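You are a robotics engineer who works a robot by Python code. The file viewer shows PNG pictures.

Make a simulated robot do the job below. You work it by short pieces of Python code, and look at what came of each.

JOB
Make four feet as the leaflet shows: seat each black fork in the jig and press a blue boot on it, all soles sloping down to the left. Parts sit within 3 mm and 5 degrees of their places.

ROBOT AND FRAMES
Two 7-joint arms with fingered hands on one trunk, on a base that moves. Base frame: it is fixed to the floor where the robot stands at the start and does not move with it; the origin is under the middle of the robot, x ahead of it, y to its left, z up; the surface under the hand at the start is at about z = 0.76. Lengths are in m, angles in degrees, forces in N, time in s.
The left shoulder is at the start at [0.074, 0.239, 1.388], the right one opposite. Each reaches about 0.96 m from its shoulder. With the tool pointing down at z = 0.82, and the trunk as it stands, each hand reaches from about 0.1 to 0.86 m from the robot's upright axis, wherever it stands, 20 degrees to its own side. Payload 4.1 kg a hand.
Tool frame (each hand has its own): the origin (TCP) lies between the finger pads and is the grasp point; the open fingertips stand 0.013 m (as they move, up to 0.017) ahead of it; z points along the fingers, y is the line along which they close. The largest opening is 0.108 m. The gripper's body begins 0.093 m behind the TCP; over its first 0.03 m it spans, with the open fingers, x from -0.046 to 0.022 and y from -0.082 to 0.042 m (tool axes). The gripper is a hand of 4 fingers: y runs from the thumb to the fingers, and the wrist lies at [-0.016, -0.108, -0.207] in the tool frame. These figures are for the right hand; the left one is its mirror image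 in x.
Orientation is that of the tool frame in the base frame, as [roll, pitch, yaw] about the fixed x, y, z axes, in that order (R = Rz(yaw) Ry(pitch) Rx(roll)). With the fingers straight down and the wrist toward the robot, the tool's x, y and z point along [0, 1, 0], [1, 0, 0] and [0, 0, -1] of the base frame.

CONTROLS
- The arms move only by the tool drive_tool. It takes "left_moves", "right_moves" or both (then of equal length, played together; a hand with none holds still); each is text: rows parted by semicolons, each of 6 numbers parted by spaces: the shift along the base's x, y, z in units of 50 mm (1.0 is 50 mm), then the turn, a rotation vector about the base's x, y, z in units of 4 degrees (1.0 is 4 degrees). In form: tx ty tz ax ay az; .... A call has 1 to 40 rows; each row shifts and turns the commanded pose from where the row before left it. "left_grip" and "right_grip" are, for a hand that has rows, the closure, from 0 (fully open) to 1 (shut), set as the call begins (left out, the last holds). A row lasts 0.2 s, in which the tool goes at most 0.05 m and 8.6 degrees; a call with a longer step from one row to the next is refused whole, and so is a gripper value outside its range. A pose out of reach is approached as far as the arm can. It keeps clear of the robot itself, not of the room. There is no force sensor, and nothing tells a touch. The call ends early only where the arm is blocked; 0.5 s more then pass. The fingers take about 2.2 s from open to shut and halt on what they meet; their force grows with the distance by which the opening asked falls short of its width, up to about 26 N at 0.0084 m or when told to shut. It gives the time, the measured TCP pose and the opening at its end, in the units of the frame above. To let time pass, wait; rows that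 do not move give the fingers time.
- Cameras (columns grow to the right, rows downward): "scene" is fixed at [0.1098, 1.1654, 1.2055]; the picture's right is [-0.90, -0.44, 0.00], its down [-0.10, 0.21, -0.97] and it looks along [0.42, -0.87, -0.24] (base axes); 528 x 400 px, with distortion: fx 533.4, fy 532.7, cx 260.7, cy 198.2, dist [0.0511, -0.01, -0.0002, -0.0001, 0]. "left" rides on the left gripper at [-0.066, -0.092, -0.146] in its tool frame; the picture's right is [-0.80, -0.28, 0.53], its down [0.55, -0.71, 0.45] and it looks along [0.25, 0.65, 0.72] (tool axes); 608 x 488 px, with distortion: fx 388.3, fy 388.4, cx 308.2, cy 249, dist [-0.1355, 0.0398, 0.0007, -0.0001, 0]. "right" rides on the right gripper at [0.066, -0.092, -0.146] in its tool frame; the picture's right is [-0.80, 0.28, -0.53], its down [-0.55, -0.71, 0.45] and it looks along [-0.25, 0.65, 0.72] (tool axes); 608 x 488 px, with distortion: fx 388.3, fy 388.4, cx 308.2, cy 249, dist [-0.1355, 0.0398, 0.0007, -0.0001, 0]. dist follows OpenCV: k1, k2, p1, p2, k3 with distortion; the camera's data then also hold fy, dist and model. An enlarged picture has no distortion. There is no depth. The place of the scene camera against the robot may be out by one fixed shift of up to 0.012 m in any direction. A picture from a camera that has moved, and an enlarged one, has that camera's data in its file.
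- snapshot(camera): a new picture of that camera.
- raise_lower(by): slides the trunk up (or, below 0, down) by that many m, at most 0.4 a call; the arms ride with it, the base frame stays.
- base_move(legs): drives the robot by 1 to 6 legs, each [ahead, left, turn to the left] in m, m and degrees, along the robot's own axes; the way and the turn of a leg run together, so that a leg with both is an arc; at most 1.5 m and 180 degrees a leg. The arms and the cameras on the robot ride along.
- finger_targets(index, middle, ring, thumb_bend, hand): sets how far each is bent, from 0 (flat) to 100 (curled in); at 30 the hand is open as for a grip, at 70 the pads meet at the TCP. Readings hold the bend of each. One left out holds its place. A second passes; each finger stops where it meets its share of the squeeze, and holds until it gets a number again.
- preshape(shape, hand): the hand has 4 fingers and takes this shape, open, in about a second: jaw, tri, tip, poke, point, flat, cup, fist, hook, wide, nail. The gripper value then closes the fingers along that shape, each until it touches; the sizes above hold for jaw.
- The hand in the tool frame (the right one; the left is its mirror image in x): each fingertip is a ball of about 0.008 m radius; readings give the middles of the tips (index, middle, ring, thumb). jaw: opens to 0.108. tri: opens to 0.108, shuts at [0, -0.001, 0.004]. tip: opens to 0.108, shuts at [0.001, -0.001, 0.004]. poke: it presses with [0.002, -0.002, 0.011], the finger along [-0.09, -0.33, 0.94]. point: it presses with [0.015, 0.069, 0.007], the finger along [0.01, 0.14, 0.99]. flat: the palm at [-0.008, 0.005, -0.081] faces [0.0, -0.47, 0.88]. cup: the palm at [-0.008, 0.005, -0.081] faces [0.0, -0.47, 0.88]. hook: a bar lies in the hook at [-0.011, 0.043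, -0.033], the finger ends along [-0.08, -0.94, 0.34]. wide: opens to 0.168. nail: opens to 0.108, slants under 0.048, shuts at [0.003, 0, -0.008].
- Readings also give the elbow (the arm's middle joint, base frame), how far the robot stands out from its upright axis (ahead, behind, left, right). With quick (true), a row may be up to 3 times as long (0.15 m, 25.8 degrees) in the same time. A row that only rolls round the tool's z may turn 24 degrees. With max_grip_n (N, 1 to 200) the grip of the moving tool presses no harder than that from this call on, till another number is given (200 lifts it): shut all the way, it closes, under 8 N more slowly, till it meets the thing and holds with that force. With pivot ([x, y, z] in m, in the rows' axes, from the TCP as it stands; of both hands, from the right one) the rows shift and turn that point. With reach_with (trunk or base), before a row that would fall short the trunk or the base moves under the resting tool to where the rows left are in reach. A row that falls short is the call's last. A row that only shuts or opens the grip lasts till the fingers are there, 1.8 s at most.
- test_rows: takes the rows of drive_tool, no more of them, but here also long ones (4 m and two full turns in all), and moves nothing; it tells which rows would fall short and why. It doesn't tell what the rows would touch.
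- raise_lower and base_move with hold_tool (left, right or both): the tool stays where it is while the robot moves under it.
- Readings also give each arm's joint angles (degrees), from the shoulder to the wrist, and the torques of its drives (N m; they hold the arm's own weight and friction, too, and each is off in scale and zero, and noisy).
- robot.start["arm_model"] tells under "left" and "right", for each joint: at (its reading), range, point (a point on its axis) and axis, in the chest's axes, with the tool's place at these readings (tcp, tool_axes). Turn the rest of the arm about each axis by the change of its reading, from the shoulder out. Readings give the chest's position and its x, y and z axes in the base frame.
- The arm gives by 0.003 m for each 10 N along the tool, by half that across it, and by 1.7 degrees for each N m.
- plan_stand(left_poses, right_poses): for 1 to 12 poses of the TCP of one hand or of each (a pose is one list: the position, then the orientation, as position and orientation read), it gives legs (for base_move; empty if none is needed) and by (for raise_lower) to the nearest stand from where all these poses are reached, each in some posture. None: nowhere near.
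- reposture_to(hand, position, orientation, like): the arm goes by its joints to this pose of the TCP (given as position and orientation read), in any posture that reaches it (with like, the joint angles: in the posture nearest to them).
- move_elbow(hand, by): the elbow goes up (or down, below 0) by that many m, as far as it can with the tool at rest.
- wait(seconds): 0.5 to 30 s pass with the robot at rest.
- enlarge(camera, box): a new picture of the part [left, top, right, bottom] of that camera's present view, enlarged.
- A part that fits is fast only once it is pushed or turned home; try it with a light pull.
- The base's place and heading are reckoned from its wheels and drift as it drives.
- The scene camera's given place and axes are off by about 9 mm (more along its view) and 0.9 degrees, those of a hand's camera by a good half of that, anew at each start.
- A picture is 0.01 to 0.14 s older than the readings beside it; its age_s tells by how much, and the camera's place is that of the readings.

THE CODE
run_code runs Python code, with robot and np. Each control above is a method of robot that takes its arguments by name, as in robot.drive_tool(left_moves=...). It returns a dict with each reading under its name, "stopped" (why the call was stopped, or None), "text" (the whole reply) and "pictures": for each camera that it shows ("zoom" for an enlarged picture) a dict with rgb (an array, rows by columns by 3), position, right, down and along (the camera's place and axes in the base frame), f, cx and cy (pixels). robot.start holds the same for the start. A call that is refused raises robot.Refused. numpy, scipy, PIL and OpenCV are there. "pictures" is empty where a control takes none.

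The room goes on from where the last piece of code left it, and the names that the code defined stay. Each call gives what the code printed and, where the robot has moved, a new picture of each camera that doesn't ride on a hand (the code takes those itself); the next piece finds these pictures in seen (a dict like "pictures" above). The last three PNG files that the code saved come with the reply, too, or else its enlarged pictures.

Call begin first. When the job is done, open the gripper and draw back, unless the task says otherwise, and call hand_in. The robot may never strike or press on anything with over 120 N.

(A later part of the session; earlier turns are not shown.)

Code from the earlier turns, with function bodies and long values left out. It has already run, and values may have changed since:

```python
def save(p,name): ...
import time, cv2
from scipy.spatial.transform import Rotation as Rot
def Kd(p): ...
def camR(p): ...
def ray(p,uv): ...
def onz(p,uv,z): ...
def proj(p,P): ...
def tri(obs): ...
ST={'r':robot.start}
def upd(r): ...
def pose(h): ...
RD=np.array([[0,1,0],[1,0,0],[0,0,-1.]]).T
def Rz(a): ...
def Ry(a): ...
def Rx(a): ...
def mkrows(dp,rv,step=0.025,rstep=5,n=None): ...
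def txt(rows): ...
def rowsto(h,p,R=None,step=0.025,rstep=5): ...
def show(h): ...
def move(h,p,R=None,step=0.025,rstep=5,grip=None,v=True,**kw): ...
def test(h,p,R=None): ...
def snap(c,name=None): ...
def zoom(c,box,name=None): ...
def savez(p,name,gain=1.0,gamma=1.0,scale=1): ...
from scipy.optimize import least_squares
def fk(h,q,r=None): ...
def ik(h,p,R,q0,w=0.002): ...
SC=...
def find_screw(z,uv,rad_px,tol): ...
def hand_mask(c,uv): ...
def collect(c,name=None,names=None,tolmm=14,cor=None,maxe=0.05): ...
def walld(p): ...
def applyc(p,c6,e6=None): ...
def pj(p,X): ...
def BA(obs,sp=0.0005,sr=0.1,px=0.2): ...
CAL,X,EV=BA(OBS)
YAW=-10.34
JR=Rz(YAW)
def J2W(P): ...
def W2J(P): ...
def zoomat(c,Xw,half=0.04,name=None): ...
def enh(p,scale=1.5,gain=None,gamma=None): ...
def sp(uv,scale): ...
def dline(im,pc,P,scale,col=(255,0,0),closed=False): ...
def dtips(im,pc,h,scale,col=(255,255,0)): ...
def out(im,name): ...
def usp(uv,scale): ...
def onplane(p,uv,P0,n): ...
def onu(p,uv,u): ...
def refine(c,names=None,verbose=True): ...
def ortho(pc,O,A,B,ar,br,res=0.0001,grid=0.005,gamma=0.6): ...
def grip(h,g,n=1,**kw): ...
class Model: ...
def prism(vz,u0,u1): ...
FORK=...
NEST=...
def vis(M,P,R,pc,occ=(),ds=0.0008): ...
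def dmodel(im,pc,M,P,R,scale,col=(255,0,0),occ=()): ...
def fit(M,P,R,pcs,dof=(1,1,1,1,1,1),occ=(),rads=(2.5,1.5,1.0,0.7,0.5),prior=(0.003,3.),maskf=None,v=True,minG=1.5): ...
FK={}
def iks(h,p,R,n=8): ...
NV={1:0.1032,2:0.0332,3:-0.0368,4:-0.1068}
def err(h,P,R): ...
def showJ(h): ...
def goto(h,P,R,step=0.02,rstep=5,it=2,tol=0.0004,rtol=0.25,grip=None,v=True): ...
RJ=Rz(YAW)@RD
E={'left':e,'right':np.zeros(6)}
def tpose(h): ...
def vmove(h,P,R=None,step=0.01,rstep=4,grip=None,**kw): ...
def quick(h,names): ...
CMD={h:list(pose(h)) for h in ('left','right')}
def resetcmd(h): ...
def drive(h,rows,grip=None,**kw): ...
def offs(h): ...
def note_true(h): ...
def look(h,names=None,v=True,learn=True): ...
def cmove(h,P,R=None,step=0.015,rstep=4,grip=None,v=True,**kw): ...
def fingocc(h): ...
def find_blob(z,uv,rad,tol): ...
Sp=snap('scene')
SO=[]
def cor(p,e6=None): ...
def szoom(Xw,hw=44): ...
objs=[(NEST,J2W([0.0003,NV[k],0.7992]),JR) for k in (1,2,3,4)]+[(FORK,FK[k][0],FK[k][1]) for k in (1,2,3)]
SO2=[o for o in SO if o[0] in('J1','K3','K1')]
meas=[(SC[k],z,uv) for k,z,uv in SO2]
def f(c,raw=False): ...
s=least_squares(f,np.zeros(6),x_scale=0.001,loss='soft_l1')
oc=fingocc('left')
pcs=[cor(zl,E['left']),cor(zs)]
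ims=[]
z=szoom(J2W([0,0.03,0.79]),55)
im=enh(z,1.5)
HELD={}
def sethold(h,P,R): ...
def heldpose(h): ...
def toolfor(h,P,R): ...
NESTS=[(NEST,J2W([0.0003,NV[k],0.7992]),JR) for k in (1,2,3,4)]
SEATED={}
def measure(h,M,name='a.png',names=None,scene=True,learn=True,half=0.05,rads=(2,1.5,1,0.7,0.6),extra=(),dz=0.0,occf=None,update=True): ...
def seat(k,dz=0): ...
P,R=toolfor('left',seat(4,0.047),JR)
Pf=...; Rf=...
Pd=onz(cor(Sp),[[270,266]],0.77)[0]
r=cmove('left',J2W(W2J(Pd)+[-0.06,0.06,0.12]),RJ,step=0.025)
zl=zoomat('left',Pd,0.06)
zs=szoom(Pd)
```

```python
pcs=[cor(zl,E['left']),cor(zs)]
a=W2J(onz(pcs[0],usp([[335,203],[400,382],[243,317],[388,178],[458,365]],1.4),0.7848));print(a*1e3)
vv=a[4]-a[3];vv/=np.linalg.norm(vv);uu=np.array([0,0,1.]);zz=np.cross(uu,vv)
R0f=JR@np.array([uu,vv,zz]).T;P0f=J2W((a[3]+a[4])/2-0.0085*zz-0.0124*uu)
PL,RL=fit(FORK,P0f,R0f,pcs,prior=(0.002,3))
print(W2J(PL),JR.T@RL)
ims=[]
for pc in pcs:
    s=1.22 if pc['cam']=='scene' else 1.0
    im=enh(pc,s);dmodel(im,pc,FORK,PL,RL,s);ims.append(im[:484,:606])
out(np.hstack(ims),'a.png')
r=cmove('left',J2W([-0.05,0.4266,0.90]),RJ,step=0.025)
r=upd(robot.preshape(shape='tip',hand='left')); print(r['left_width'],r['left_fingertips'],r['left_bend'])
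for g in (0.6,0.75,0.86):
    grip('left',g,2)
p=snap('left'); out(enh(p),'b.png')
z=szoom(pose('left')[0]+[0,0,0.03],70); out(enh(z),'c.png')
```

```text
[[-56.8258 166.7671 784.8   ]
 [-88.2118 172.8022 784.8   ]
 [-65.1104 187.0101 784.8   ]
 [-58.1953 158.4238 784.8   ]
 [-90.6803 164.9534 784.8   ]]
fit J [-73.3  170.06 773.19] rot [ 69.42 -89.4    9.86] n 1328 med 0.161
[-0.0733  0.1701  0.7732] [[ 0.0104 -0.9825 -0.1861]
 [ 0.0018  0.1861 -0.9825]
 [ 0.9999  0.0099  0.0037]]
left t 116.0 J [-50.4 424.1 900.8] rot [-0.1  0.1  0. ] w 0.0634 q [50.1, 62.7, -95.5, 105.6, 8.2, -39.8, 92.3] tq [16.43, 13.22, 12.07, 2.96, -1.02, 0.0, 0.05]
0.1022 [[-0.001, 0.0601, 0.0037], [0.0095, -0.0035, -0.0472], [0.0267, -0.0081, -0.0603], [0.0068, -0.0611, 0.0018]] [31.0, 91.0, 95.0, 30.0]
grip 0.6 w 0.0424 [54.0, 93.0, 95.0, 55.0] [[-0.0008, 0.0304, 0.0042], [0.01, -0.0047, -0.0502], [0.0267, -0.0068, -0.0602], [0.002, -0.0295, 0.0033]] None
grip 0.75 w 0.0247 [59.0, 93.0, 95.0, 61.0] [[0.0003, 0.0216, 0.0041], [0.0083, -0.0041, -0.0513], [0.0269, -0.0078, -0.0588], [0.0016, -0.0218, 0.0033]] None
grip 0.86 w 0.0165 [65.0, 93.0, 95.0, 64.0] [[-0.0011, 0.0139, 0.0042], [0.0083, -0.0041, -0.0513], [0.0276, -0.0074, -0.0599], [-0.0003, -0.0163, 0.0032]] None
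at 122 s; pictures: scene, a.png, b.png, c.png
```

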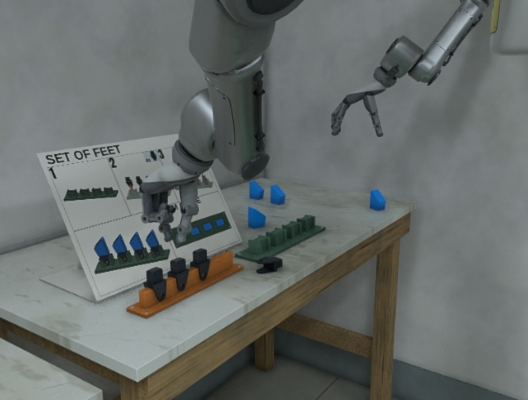

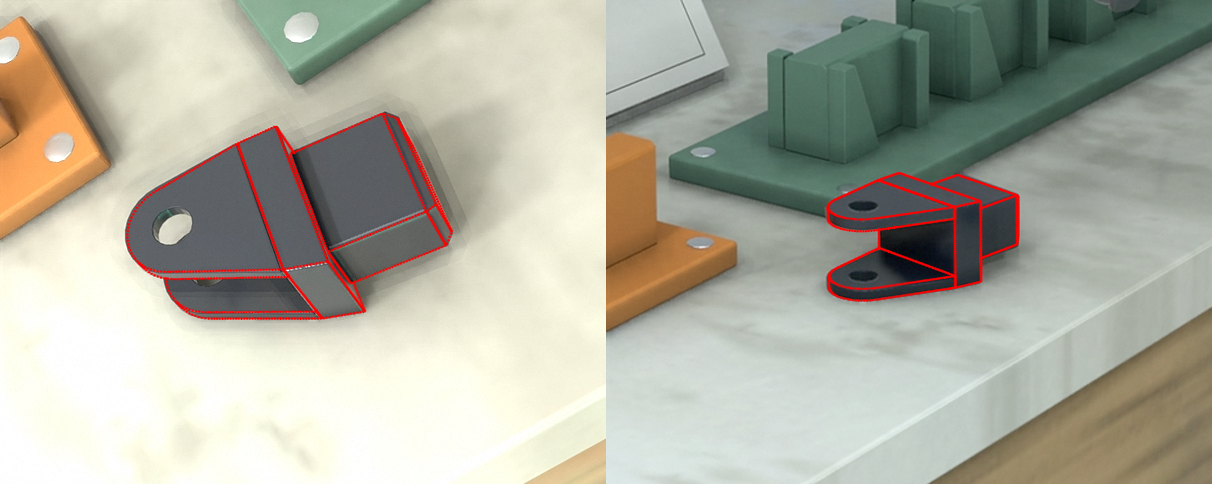

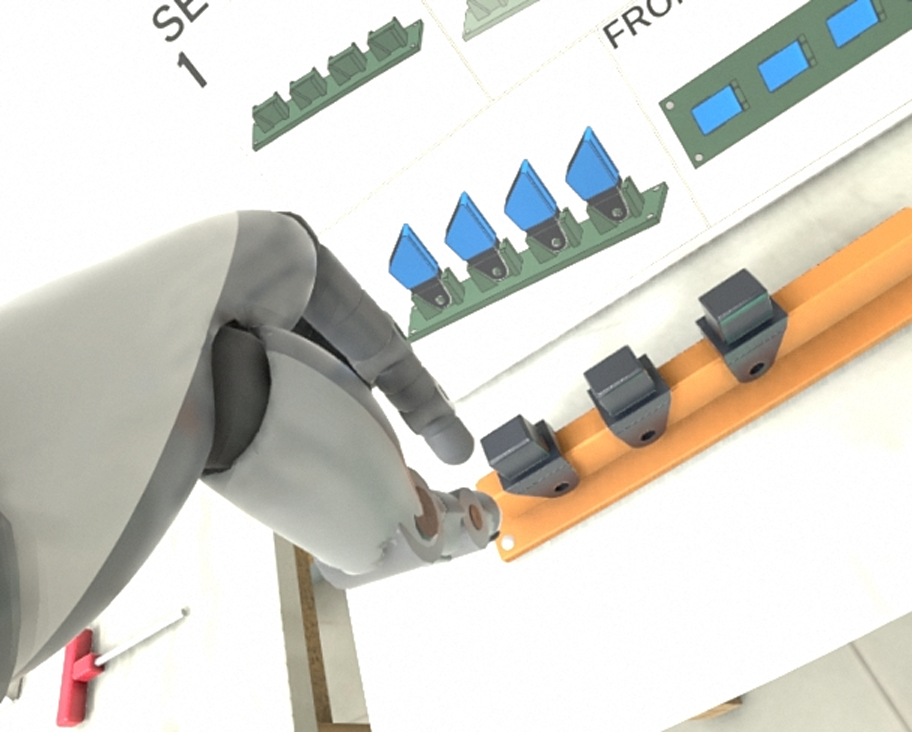

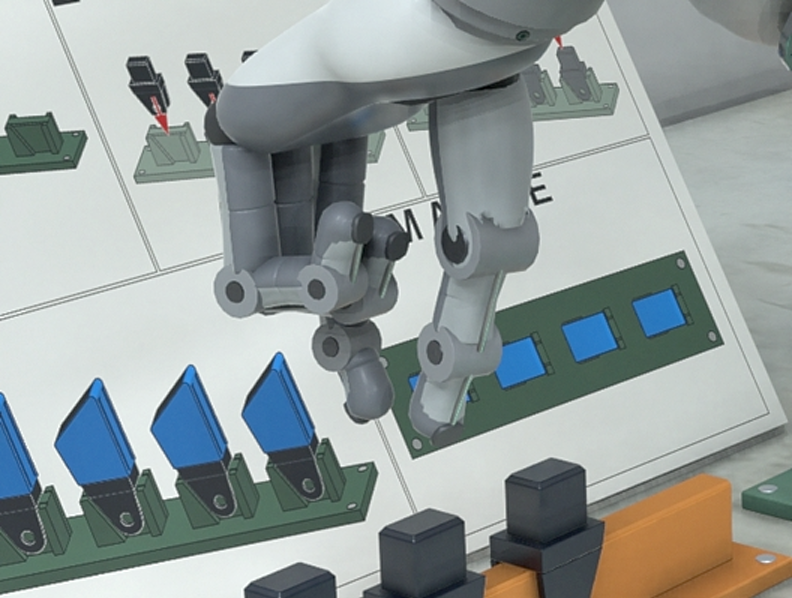

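```python
def fingocc(h):
    p,R=tpose(h);T=np.array(ST['r'][h+'_fingertips']);o=[]
    for i in ((0,) if ST['r'][h+'_shape'] in('tip','nail') else (0,1)):
        for d,rad in (([0,0,0],0.0085),([0,0.005,-0.007],0.009),([0,0.011,-0.015],0.010),([0,0.016,-0.026],0.011)): o.append((p+R@(T[i]+d),rad))
    for d,rad in (([0,0,0],0.0095),([0,-0.005,0.004],0.008),([0,-0.003,-0.009],0.0105),([0,-0.006,-0.019],0.0135),([0,-0.011,-0.032],0.013),([0,-0.017,-0.045],0.017),([0,-0.017,-0.06],0.02)): o.append((p+R@(T[3]+d),rad))
    return o
def settle(h,P,R,names=None,tol=0.001,n=4,w=(1,1,1)):
    for i in range(n):
        look(h,names,v=False);p,Rt=tpose(h);d=(W2J(p)-W2J(P));a=np.degrees(np.linalg.norm(Rot.from_matrix(Rt@R.T).as_rotvec()))
        print('  err',np.round(d*1e3,1),round(a,2))
        if np.linalg.norm(d*w)<tol and a<0.7 or i==n-1: break
        r=cmove(h,P,R,v=False)
        if r['stopped']: break
    return d
r=cmove('left',J2W([0.0007,0.4266,0.86]),RJ,grip=0.65)
look('left')
Pg=J2W([0.0007,0.4266,0.8235])
r=cmove('left',Pg,RJ,step=0.008)
settle('left',Pg,RJ)
z=zoomat('left',FK[1][0]+[0,0,0.012],0.05);pc=cor(z,E['left'])
im=enh(z,1.4);dmodel(im,pc,FORK,*FK[1],1.4,occ=fingocc('left'));out(im,'a.png')
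```

```text
left t 123.4 J [ -0.4 424.9 858. ] rot [ 0.2 -0.1 -0.1] w 0.0392 q [50.4, 54.4, -95.6, 91.2, 10.2, -33.9, 90.7] tq [18.65, 11.78, 11.91, 1.87, -0.9, 0.07, 0.06]
no screws
  true J [ -0.4 424.9 858. ] rot [ 0.2 -0.1 -0.1] off [-1.2 -1.5 -1.9]
left t 124.9 J [ -0.3 426.8 824.1] rot [-0.2 -0.3 -0.1] w 0.0392 q [47.5, 51.3, -94.8, 85.0, 7.1, -30.6, 92.1] tq [17.85, 12.44, 11.52, 2.37, -0.8, 0.08, 0.12]
no screws
  err [-1.   0.2  0.6] 0.37
no screws
  err [-0.7  0.5  0.8] 0.37
no screws
  err [1.7 0.8 1.7] 0.37
no screws
  err [ 0.2 -0.8  0.5] 0.37
at 126 s; pictures: scene, a.png
```

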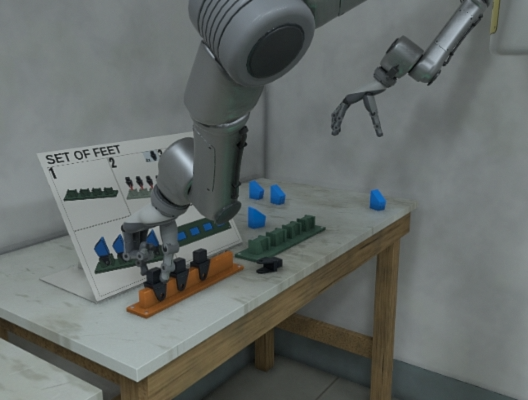

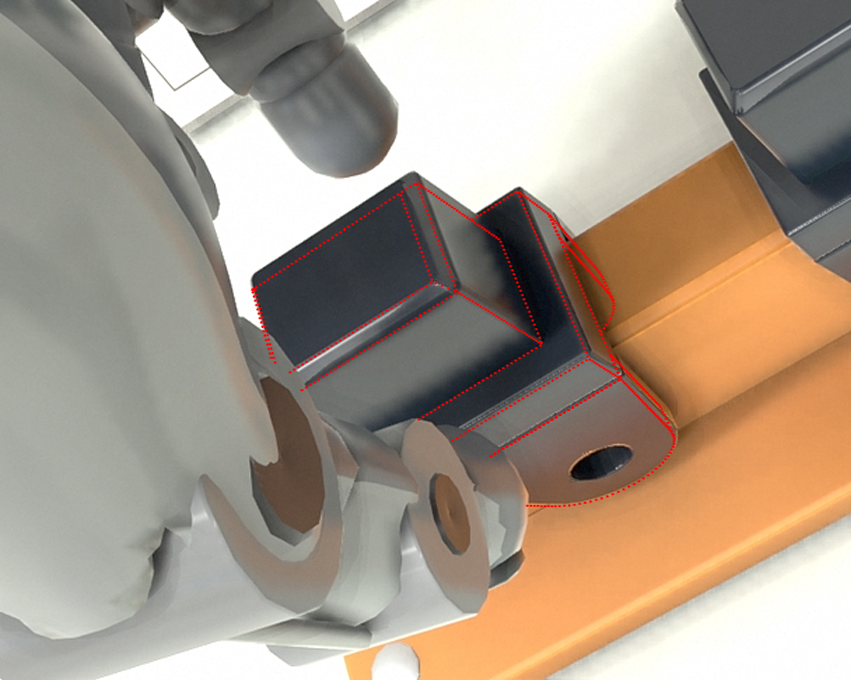

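```python
def hand_mask(c,uv):
    u,v=uv
    if c=='left': u=616-u
    poly=np.array([[608,195],[470,140],[405,145],[380,190],[350,260],[335,320],[335,380],[400,395],[480,350],[560,460],[608,488]],np.float32)
    return cv2.pointPolygonTest(poly,(float(u),float(v)),True)>-4
look('left')
r=grip('left',1.0,1,max_grip_n=10); r=grip('left',1.0,2)
sethold('left',*FK[1])
Pf,Rf=measure('left',FORK,'a.png',learn=False,dz=0.005)
r=drive('left',mkrows([0,0,0.010],[0,0,0],step=0.004)); showJ('left')
Pf,Rf=measure('left',FORK,'b.png',learn=False,dz=0.005)
for i in range(2):
    r=upd(robot.wait(seconds=5)); print(r['left_width'],r['left_fingertips'])
    Pf,Rf=measure('left',FORK,'c.png',learn=False,dz=0.005)
```

```text
left ['K0'] e [-0.26  0.15 -0.04] [0. 0. 0.] res [0.   0.01]
  true J [  0.7 425.9 824. ] rot [ 0.3  0.2 -0.1] off [-1.4 -1.1 -0.8]
grip 1.0 w 0.013 [65.0, 96.0, 98.0, 65.0] [[-0.0008, 0.0133, 0.0044], [0.0092, -0.0037, -0.0565], [0.0264, -0.0066, -0.0644], [0.0005, -0.0141, 0.0035]] None
grip 1.0 w 0.0128 [65.0, 100.0, 100.0, 66.0] [[-0.0008, 0.0133, 0.0044], [0.0089, -0.0017, -0.0622], [0.0269, -0.0053, -0.07], [0.0005, -0.0141, 0.0035]] None
  in hand [ 0.56 -0.48 23.46]
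left ['K0'] e [-0.23  0.19 -0.02] [0. 0. 0.] res [-0.    0.01]
  true J [  0.6 426.  824. ] rot [ 0.3  0.2 -0.1] off [-1.4 -1.1 -0.8]
fit J [  1.34 425.98 800.28] rot [ 0.52  3.73 -0.57] n 926 med 0.09
  in hand [-0.09  0.86 23.7 ]
left t 130.5 J [  2.2 425.7 831.6] rot [ 0.3  0.2 -0.1] w 0.0135 q [48.8, 51.9, -95.5, 86.3, 8.8, -31.6, 91.2] tq [19.18, 11.57, 11.5, 1.79, -0.73, 0.1, 0.05]
left ['K0'] e [-0.99  0.08 -0.18] [-0.    0.01  0.01] res [0.01 0.02]
  true J [  1.2 425.6 831.4] rot [ 0.3  0.2 -0.1] off [-1.4 -1.1 -0.8]
fit J [  2.25 426.49 809.69] rot [-0.21  4.6  -0.1 ] n 927 med 0.112
  in hand [ 0.73  1.15 21.73]
0.0127 [[-0.0008, 0.0133, 0.0044], [0.0089, -0.0017, -0.0622], [0.0278, -0.0051, -0.0712], [0.0005, -0.0141, 0.0035]]
left ['K0'] e [-0.98  0.05 -0.19] [-0.    0.01  0.01] res [0.01 0.02]
  true J [  1.1 425.5 831.3] rot [ 0.2  0.2 -0.1] off [-1.4 -1.1 -0.8]
fit J [  1.98 426.6  809.36] rot [ 0.23  3.84 -0.54] n 937 med 0.096
  in hand [ 1.02  0.95 21.95]
0.0133 [[-0.0008, 0.0133, 0.0044], [0.0089, -0.0017, -0.0622], [0.0278, -0.0051, -0.0712], [0.0005, -0.0141, 0.0035]]
left ['K0'] e [-1.    0.06 -0.19] [-0.    0.01  0.01] res [0.01 0.02]
  true J [  1.  425.5 831.3] rot [ 0.2  0.2 -0.1] off [-1.4 -1.1 -0.8]
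fit J [  2.06 426.56 809.49] rot [ 0.2   3.79 -0.22] n 937 med 0.109
  in hand [ 1.    1.15 21.82]
at 141 s; pictures: scene, a.png, b.png, c.png
```

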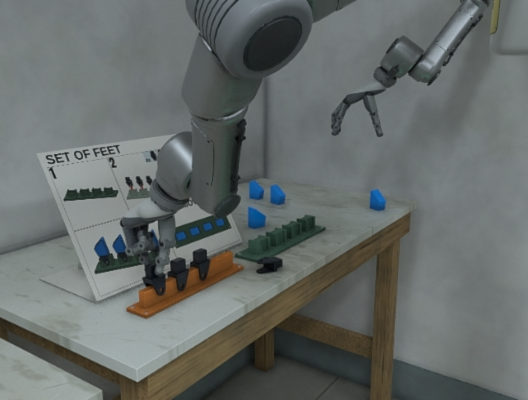

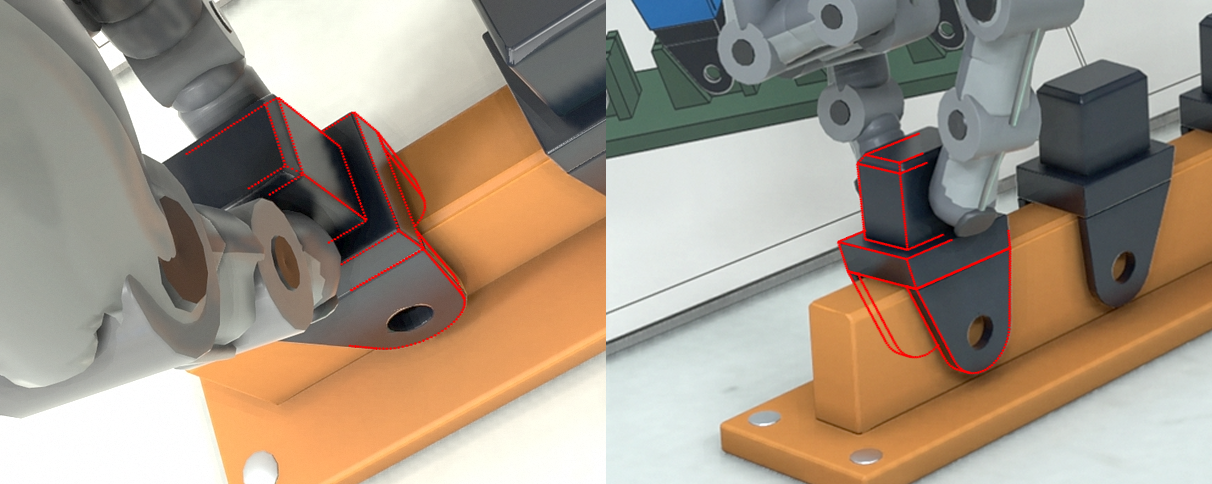

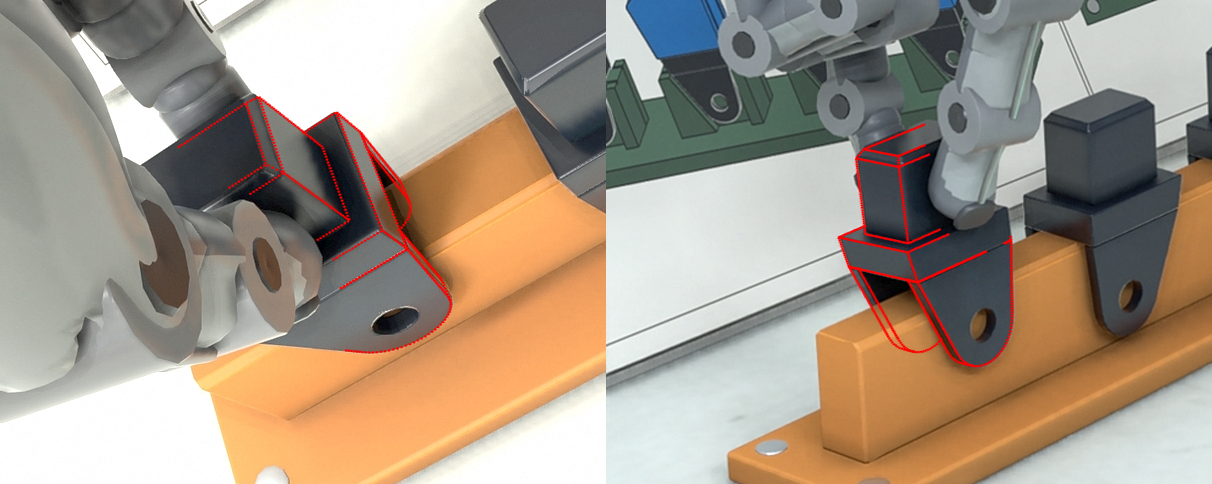

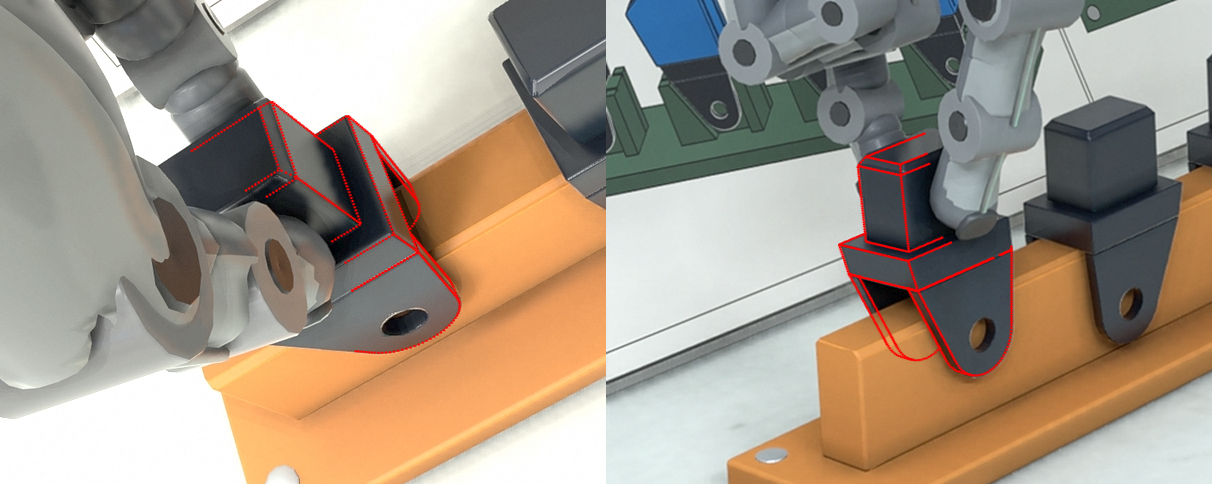

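```python
RAIL=(Model([prism([(210,-32),(460,-32),(210,0),(460,0)],-7.6,7.6)]),J2W([0,0,0.8005]),JR)
NESTS.append(RAIL)
r=drive('left',mkrows([0,0,0.025],[0,0,0],step=0.005)); showJ('left')
Pf,Rf=measure('left',FORK,'a.png',learn=False,dz=0.005,rads=(3,2,1.5,1,0.7,0.6))
for i in range(2):
    r=upd(robot.wait(seconds=4)); print(r['left_width'],r['left_fingertips'])
    Pf,Rf=measure('left',FORK,'b.png',learn=False,dz=0.005)
```

```text
left t 142.0 J [  0.3 426.5 859.1] rot [ 0.3  0.1 -0.1] w 0.0129 q [50.8, 54.5, -95.8, 91.1, 11.0, -33.8, 90.3] tq [18.8, 11.48, 11.65, 1.8, -0.74, 0.16, 0.02]
left ['K0'] e [ 0.17 -0.23 -0.02] [-0.01 -0.   -0.  ] res [ 0.01 -0.01]
  true J [  0.5 426.3 859.1] rot [ 0.3  0.1 -0.1] off [-1.4 -1.1 -0.9]
fit J [  1.91 426.23 835.43] rot [ 0.23  3.61 -0.25] n 984 med 0.142
  in hand [-0.21  1.45 23.65]
0.0129 [[-0.0008, 0.0133, 0.0044], [0.0089, -0.0017, -0.0622], [0.0278, -0.0051, -0.0712], [0.0005, -0.0141, 0.0035]]
left ['K0'] e [ 0.14 -0.16 -0.  ] [-0. -0. -0.] res [ 0.   -0.01]
  true J [  0.6 426.4 858.8] rot [ 0.2  0.2 -0.1] off [-1.4 -1.1 -0.9]
fit J [  1.86 426.2  835.26] rot [ 0.15  3.68 -0.35] n 977 med 0.137
  in hand [-0.28  1.38 23.53]
0.0129 [[-0.0008, 0.0133, 0.0044], [0.0089, -0.0017, -0.0622], [0.0278, -0.0051, -0.0712], [0.0005, -0.0141, 0.0035]]
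left ['K0'] e [ 0.14 -0.17 -0.01] [-0. -0. -0.] res [ 0.   -0.01]
  true J [  0.6 426.4 858.8] rot [ 0.2  0.2 -0.1] off [-1.4 -1.1 -0.9]
fit J [  1.8  426.22 835.23] rot [ 0.2   3.64 -0.18] n 998 med 0.146
  in hand [-0.26  1.32 23.56]
at 150 s; pictures: scene, a.png, b.png
```

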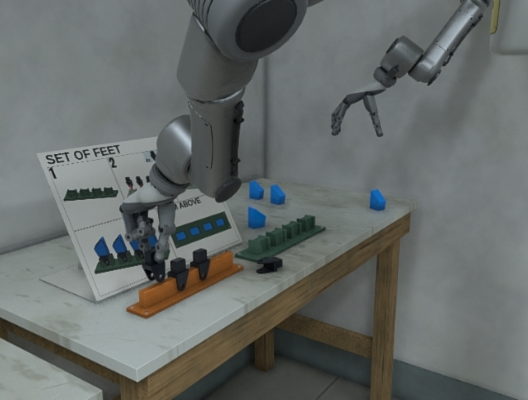

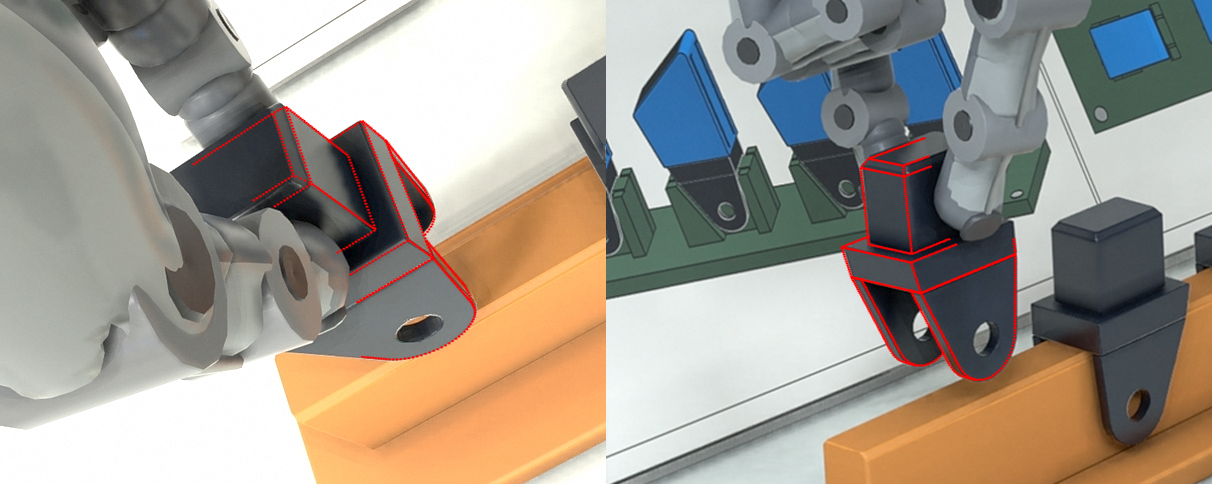

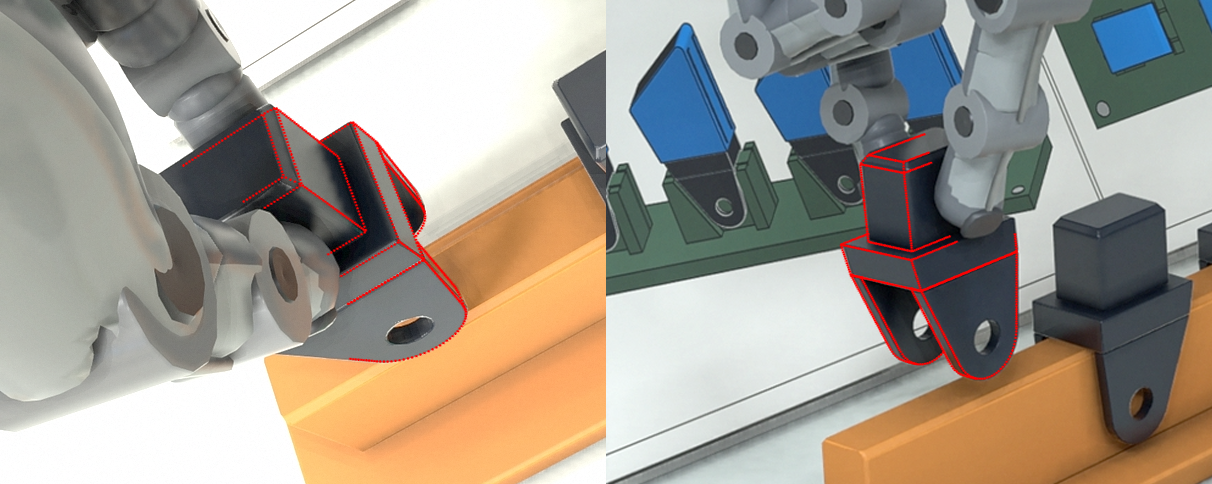

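```python
def ease(dp,rv,step=0.015,rstep=4):
    dp=np.array(dp,float);rv=np.array(rv,float)
    n=int(max(2,np.ceil(1.35*max(np.linalg.norm(dp)/step,np.linalg.norm(rv)/rstep))))
    t=(np.arange(n)+0.5)/n;w=np.minimum(1,np.minimum(t,1-t)/0.25);w/=w.sum()
    return [np.r_[dp*k/0.05,rv*k/4] for k in w]
def emove(h,P,R=None,step=0.015,rstep=4,grip=None,v=True,**kw):
    o=offs(h);c,Rc=CMD[h]
    rv=np.zeros(3) if R is None else Rot.from_matrix(Rot.from_rotvec(-o[3:]).as_matrix()@R@Rc.T).as_rotvec(degrees=True)
    r=drive(h,ease(np.array(P)-o[:3]-c,rv,step,rstep),grip,**kw)
    if v: showJ(h)
    return r
r=emove('left',*toolfor('left',J2W([0.005,0.426,0.872]),JR),step=0.01)
r=emove('left',*toolfor('left',J2W([0.005,0.0,0.872]),JR),step=0.018)
if r['left_width']>0.008 and not r['stopped']:
    r=emove('left',*toolfor('left',seat(4,0.047),JR),step=0.015)
    look('left')
    r=emove('left',*toolfor('left',seat(4,0.034),JR),step=0.007)
    Pf,Rf=measure('left',FORK)
```

```text
left t 151.5 J [  2.6 426.1 895.9] rot [-0.  -3.5  0. ] w 0.0127 q [50.8, 58.0, -93.7, 96.4, 7.0, -35.8, 92.6] tq [18.59, 11.66, 12.32, 2.25, -0.85, 0.09, 0.03]
left t 159.2 J [  4.5  -0.8 896. ] rot [-0.  -3.5 -0.1] w 0.0135 q [58.0, 8.3, -94.5, 84.2, 13.9, -72.1, 99.2] tq [18.67, -0.05, 12.03, 3.55, -1.52, -0.04, 0.04]
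left t 161.8 J [  -2.2 -106.   869.4] rot [-0.  -3.5  0. ] w 0.013 q [60.9, -8.6, -100.0, 64.6, 19.0, -67.7, 103.2] tq [17.92, -3.89, 10.88, 2.81, -1.37, -0.01, 0.02]
left ['J2', 'J3'] e [ 0.1  -0.34 -0.3 ] [-0.    0.01 -0.02] res [ 0.21  0.03 -0.11 -0.03]
  true J [  -2.  -106.3  869.1] rot [-0.  -3.5  0. ] off [-0.4 -0.4 -0.9]
left t 163.0 J [  -2.7 -105.9  858.4] rot [-0.1 -3.5  0. ] w 0.0124 q [59.7, -9.5, -100.8, 61.8, 18.2, -65.9, 103.3] tq [17.09, -4.0, 9.92, 2.93, -1.35, -0.01, 0.02]
left ['J2', 'J3'] e [-0.39  1.4  -0.16] [ 0.02  0.02 -0.05] res [ 0.14 -0.03 -0.12  0.06]
  true J [  -3.3 -104.6  858.2] rot [-0.1 -3.5 -0. ] off [-0.6 -0.1 -0.6]
fit J [  -1.1  -104.88  834.43] rot [ 0.02 -0.15  0.24] n 1051 med 0.09
  in hand [-0.29  0.78 23.9 ]
at 163 s; pictures: scene, a.png
```

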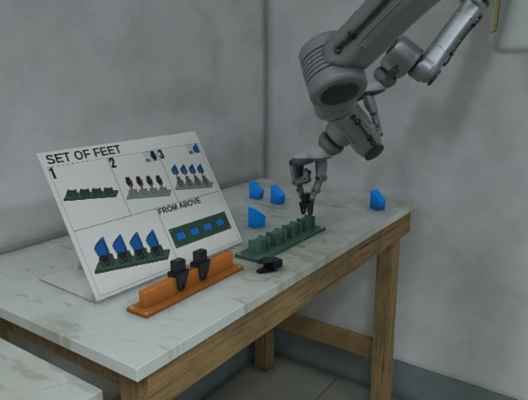

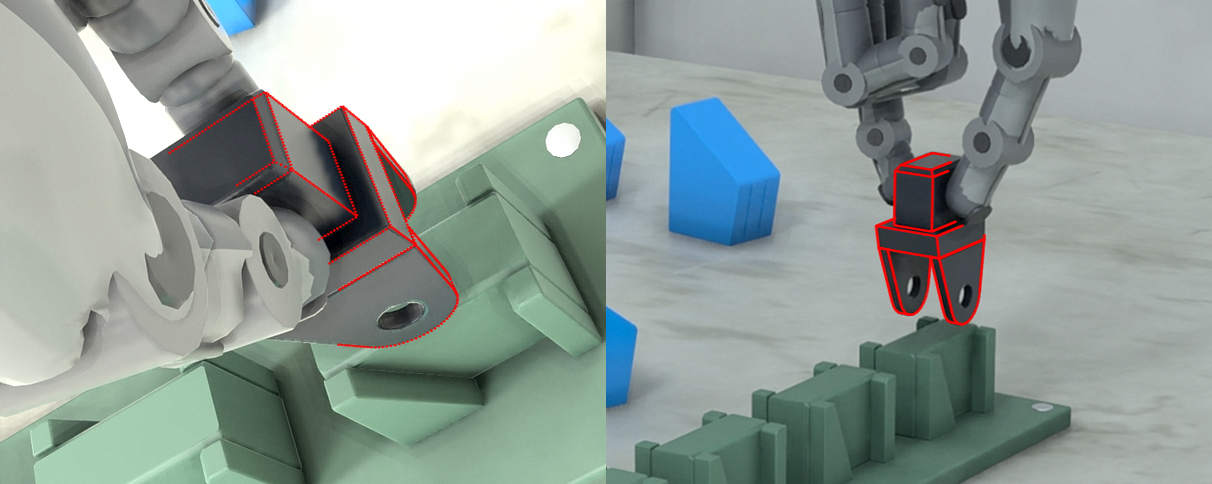

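```python
r=cmove('left',*toolfor('left',seat(4,0.031),JR),step=0.004)
Pf,Rf=measure('left',FORK,'a.png')
r=cmove('left',*toolfor('left',seat(4,0.0305),JR),step=0.004)
Pf,Rf=measure('left',FORK,'a.png')
H0=HELD['left']
r=cmove('left',*toolfor('left',seat(4,0.023),JR),step=0.002)
Pf,Rf=measure('left',FORK,'b.png',learn=False,update=False)
```

```text
left t 163.9 J [  -0.8 -105.8  854. ] rot [-0.  -3.5 -0.1] w 0.0131 q [59.5, -10.0, -101.0, 60.7, 18.2, -65.2, 103.2] tq [17.63, -3.21, 9.84, 2.89, -1.49, -0.05, 0.1]
left ['J2', 'J3'] e [ 0.76  0.04 -0.26] [ 0.01  0.01 -0.01] res [ 0.13  0.09 -0.11 -0.08]
  true J [  -0.  -105.6  853.7] rot [ 0.  -3.5 -0.1] off [ 0.  -0.1 -0.8]
fit J [  -0.48 -105.95  831.12] rot [-0.24  0.62  0.21] n 1017 med 0.155
  in hand [-0.31 -1.83 22.55]
left t 164.8 J [   0.7 -106.2  852.9] rot [ 0.3 -3.8 -0.7] w 0.0127 q [59.5, -10.2, -101.4, 59.9, 18.0, -64.6, 102.9] tq [16.9, -4.21, 9.71, 2.54, -1.38, -0.05, 0.02]
left ['J2', 'J3'] e [-0.43  1.06 -0.23] [ 0.02  0.02 -0.05] res [ 0.16 -0.02 -0.13  0.05]
  true J [   0.1 -105.2  852.7] rot [ 0.3 -3.8 -0.7] off [-0.  -0.1 -0.5]
fit J [   1.71 -105.4   829.23] rot [ 0.23 -1.02 -0.57] n 1042 med 0.14
  in hand [-0.32  0.07 23.5 ]
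left t 166.3 J [  -2.  -106.2  846.5] rot [-0.  -2.6  0.1] w 0.0126 q [58.9, -10.9, -101.1, 58.3, 19.0, -63.8, 102.3] tq [17.01, -3.94, 9.31, 2.82, -1.35, -0.05, 0.07]
left ['J2', 'J3'] e [-0.68  1.11 -0.6 ] [ 0.02  0.02 -0.04] res [ 0.15  0.03 -0.11  0.01]
  true J [  -2.9 -105.3  845.9] rot [ 0.  -2.6  0.1] off [-0.  -0.1 -0.4]
fit J [  -0.44 -106.66  822.25] rot [-0.06 -0.99  0.24] n 1021 med 0.138
at 166 s; pictures: scene, a.png, b.png
```

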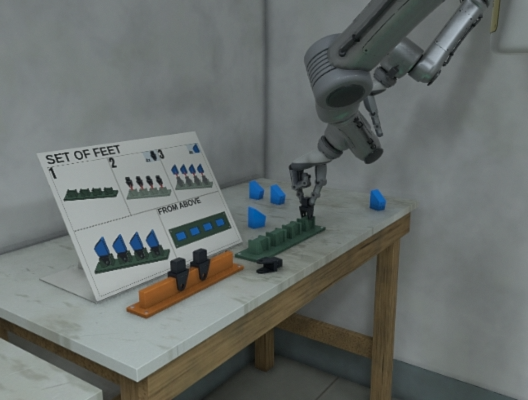

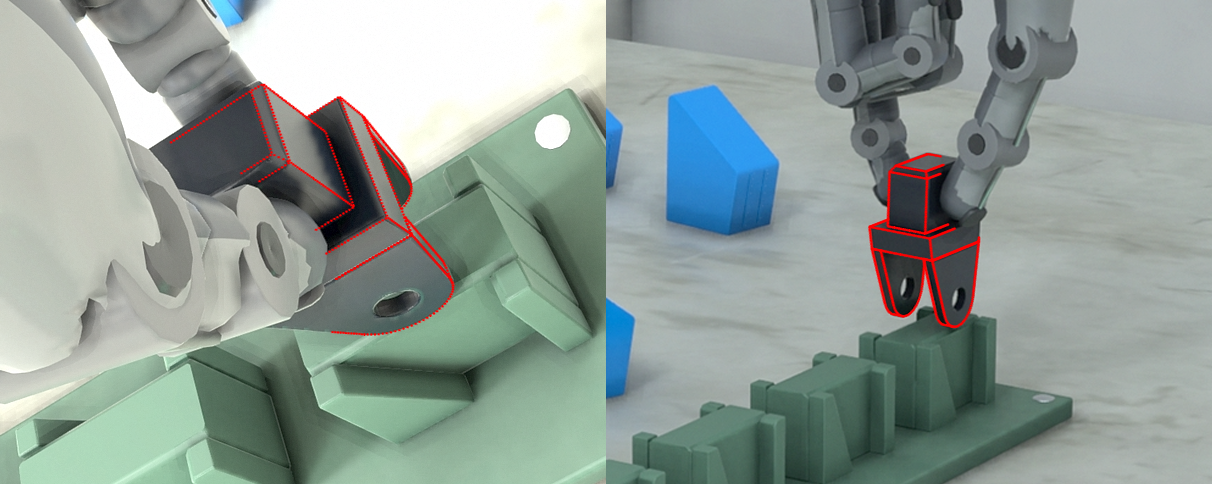

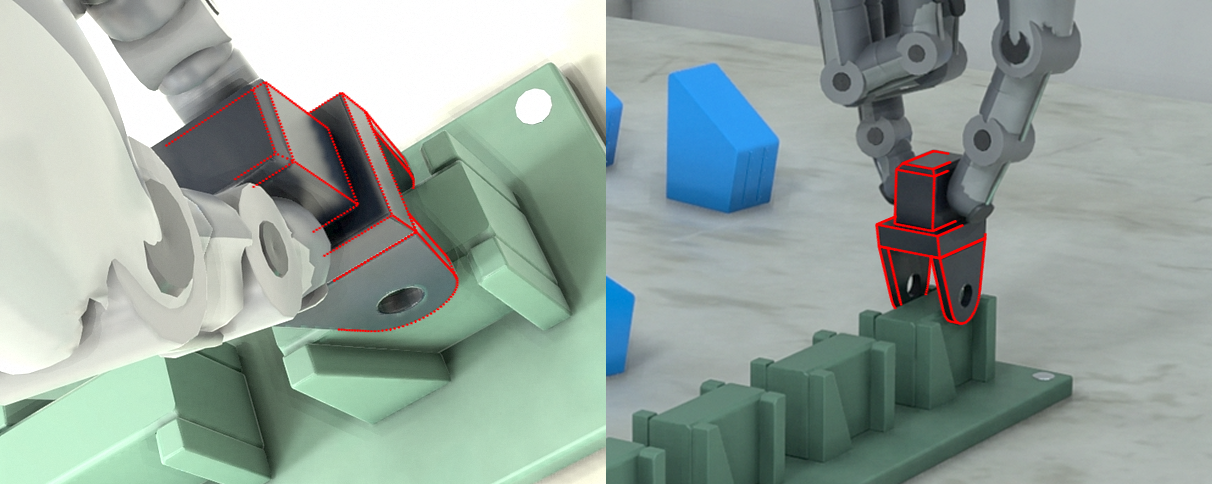

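```python
r=drive('left',mkrows(JR@np.array([0.0012,0.0005,-0.013]),[0,0,0],step=0.003))
Pf,Rf=measure('left',FORK,'a.png',learn=False,update=True)
dz=0.7992-Pf[2]-0.001;print(dz)
r=drive('left',mkrows(JR@np.array([0,0,dz]),[0,0,0],step=0.0025));showJ('left')
Pf,Rf=measure('left',FORK,'b.png',learn=False,update=True)
```

```text
left ['J2', 'J3'] e [-0.12 -0.17 -0.73] [ 0.    0.02 -0.04] res [ 0.28  0.03 -0.12 -0.02]
  true J [  -0.5 -107.5  833.6] rot [ 0.  -2.6  0. ] off [-0.  -0.1 -0.4]
fit J [   1.29 -107.22  809.46] rot [ 0.4   0.01 -0.93] n 833 med 0.153
  in hand [ 0.24  0.69 24.17]
-0.011258429123001568
left t 169.3 J [  -0.9 -105.6  821.5] rot [-0.  -2.6  0. ] w 0.0133 q [56.6, -13.0, -102.7, 52.4, 18.0, -60.2, 102.4] tq [15.43, -5.33, 7.9, 2.73, -0.85, -0.04, 0.03]
left ['J2', 'J3'] e [0.51 0.52 0.2 ] [ 0.01  0.   -0.04] res [ 0.11 -0.05 -0.13  0.04]
  true J [  -0.5 -105.   821.7] rot [ 0.  -2.6  0. ] off [-0.  -0.1 -0.4]
fit J [  -0.05 -105.95  799.53] rot [0.46 0.3  0.76] n 792 med 0.151
  in hand [-0.92 -0.55 22.17]
at 169 s; pictures: scene, a.png, b.png
```

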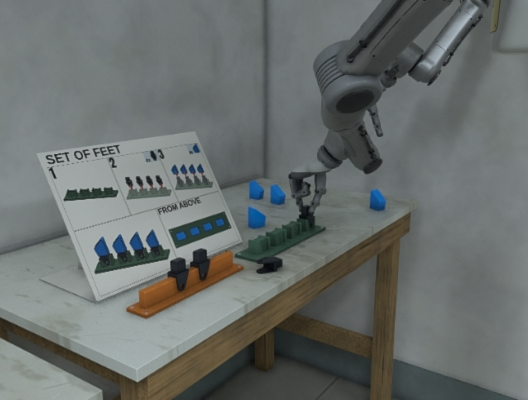

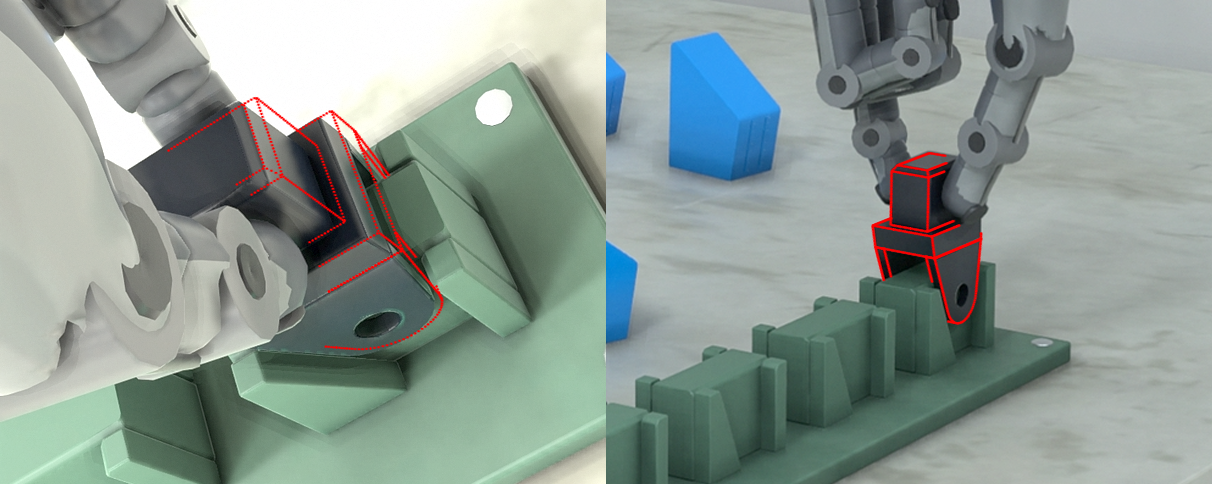

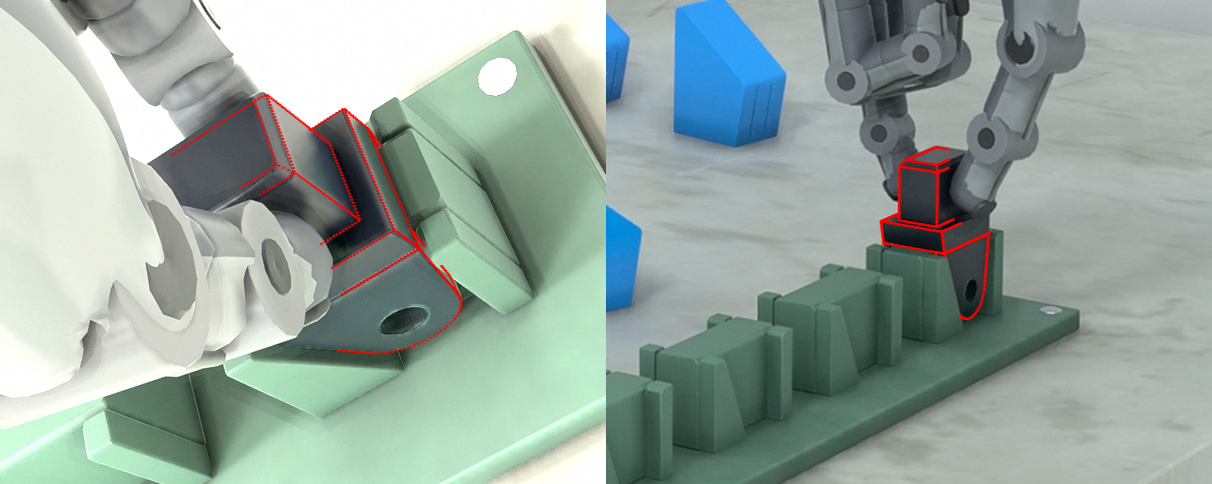

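```python
def check(h,M,P,R,name='a.png',half=0.045,others=None,rads=(2,1.5,1,0.7,0.6),scene=True,names=None,dz=0.0):
    upd(robot.wait(seconds=0.5));look(h,names)
    pcs=[cor(zoomat(h,P+[0,0,dz],half),E[h])]+([cor(szoom(P+[0,0,dz]))] if scene else [])
    oc=fingocc(h)+NESTS+[o for o in SEATED.values() if np.linalg.norm(o[1]-P)>0.004]
    Pf,Rf=fit(M,P,R,pcs,occ=oc,rads=rads,prior=(0.002,4));ims=[]
    for pc in pcs:
        s=1.22 if pc['cam']=='scene' else 1.0
        im=enh(pc,s);dmodel(im,pc,M,Pf,Rf,s,occ=oc);ims.append(cv2.copyMakeBorder(im,0,20,0,20,0)[:484,:606])
    out(np.hstack(ims),name);return Pf,Rf
r=grip('left',0.65,3)
r=drive('left',ease([0,0,0.04],[0,0,0],step=0.008))
r=emove('left',J2W([-0.03,-0.06,0.885]),RJ)
Pf,Rf=check('left',FORK,seat(4),JR); SEATED['F4']=(FORK,Pf,Rf)
```

```text
grip 0.65 w 0.0369 [55.0, 93.0, 95.0, 56.0] [[-0.0001, 0.0268, 0.0045], [0.0092, -0.0041, -0.0513], [0.0269, -0.0064, -0.0598], [0.0015, -0.0269, 0.0032]] None
left t 174.8 J [-28.4 -61.  886.1] rot [0.  0.  0.1] w 0.0373 q [60.5, 0.3, -97.6, 79.9, 20.0, -74.0, 102.5] tq [18.25, -1.95, 12.01, 3.25, -1.43, -0.11, 0.02]
left ['J0', 'J2', 'J3', 'K1', 'K2'] e [ 1.22  0.65 -0.76] [-0.05 -0.02 -0.06] res [ 0.07  0.16  0.   -0.09 -0.08  0.1  -0.01 -0.02  0.03 -0.15]
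  true J [-27.9 -59.2 885.4] rot [-0.  -0.   0.1] off [ 0.7  0.  -0.3]
fit J [  -0.26 -106.1   799.81] rot [ 0.07 -0.29  0.39] n 1127 med 0.147
at 175 s; pictures: scene, a.png
```

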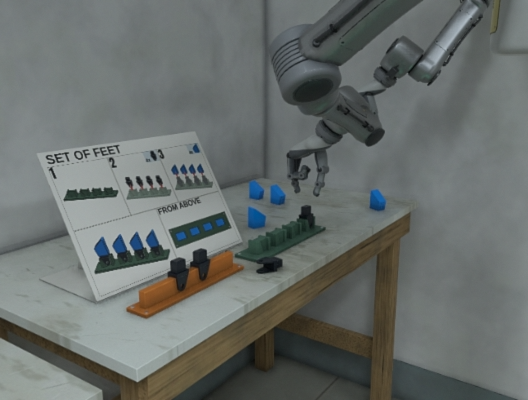

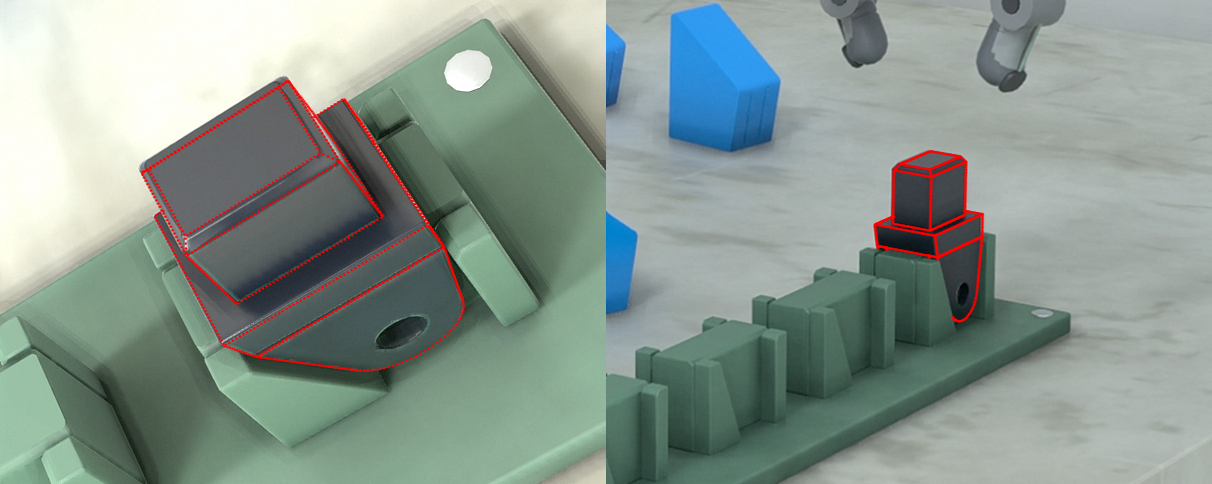

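```python
def testpath(h,poses):
    rows=[];p,R=CMD[h]
    for P2,R2 in poses:
        rows+=mkrows(P2-p,Rot.from_matrix(R2@R.T).as_rotvec(degrees=True),0.15,25);p,R=P2,R2
    r=robot.test_rows(**{h+'_moves':txt(rows)});print(len(rows),r['text'][:700]);return r
def RY(y): return Rz(YAW+y)@RD
r=emove('left',J2W([-0.01,0.366,0.89]),RJ,step=0.035)
r=testpath('left',[(J2W([0,0.366,0.88]),RY(90)),(J2W([0,0.366,0.8235]),RY(90)),(J2W([0,0.366,0.895]),RY(90)),(J2W([0,0.24,0.895]),RY(0)),(J2W([0,0.033,0.88]),RY(-90)),(J2W([0,0.033,0.822]),RY(-90))])
```

```text
left t 179.1 J [ -8.  364.7 891.4] rot [0.  0.  0.1] w 0.0373 q [55.3, 53.3, -98.8, 100.6, 11.1, -43.7, 94.9] tq [18.34, 10.49, 12.51, 3.05, -1.14, 0.08, 0.09]
15 every row is in reach
left fingertips at the last pose, as now bent (base frame): [[0.596, 0.006, 0.817], [0.61, 0.035, 0.873], [0.629, 0.035, 0.882], [0.608, 0.059, 0.819]]
at 179 s; pictures: scene
```

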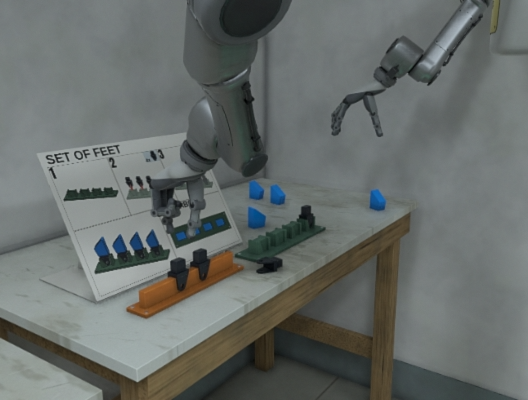

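```python
def RYt(y,t=-2.7): return Rz(YAW+y)@Ry(t)@RD
r=emove('left',J2W([0,0.3662,0.875]),RYt(90),rstep=5,grip=0.65); print(r['left_elbow'])
Pf,Rf=check('left',FORK,*FK[2],dz=0.01,half=0.06)
out(enh(snap('left'),1.2),'b.png')
```

```text
left t 184.3 J [  2.6 367.4 875.2] rot [ 0.6 -2.8 90. ] w 0.0373 q [49.7, 27.3, -76.9, 80.5, 35.3, -105.0, 145.4] tq [20.86, 5.85, 10.85, 3.26, -1.3, -0.54, 0.11]
[0.412, 0.4978, 1.1746]
left ['K3'] e [ 0.68 -0.51 -0.44] [-0.03 -0.01 -0.02] res [0.05 0.01]
  true J [  3.5 366.9 874.9] rot [ 0.6 -2.8 89.8] off [ 1.8 -0.9 -1. ]
fit J [  0.48 366.13 800.66] rot [   1.03    1.26 -179.5 ] n 1188 med 0.159
at 185 s; pictures: scene, a.png, b.png
```

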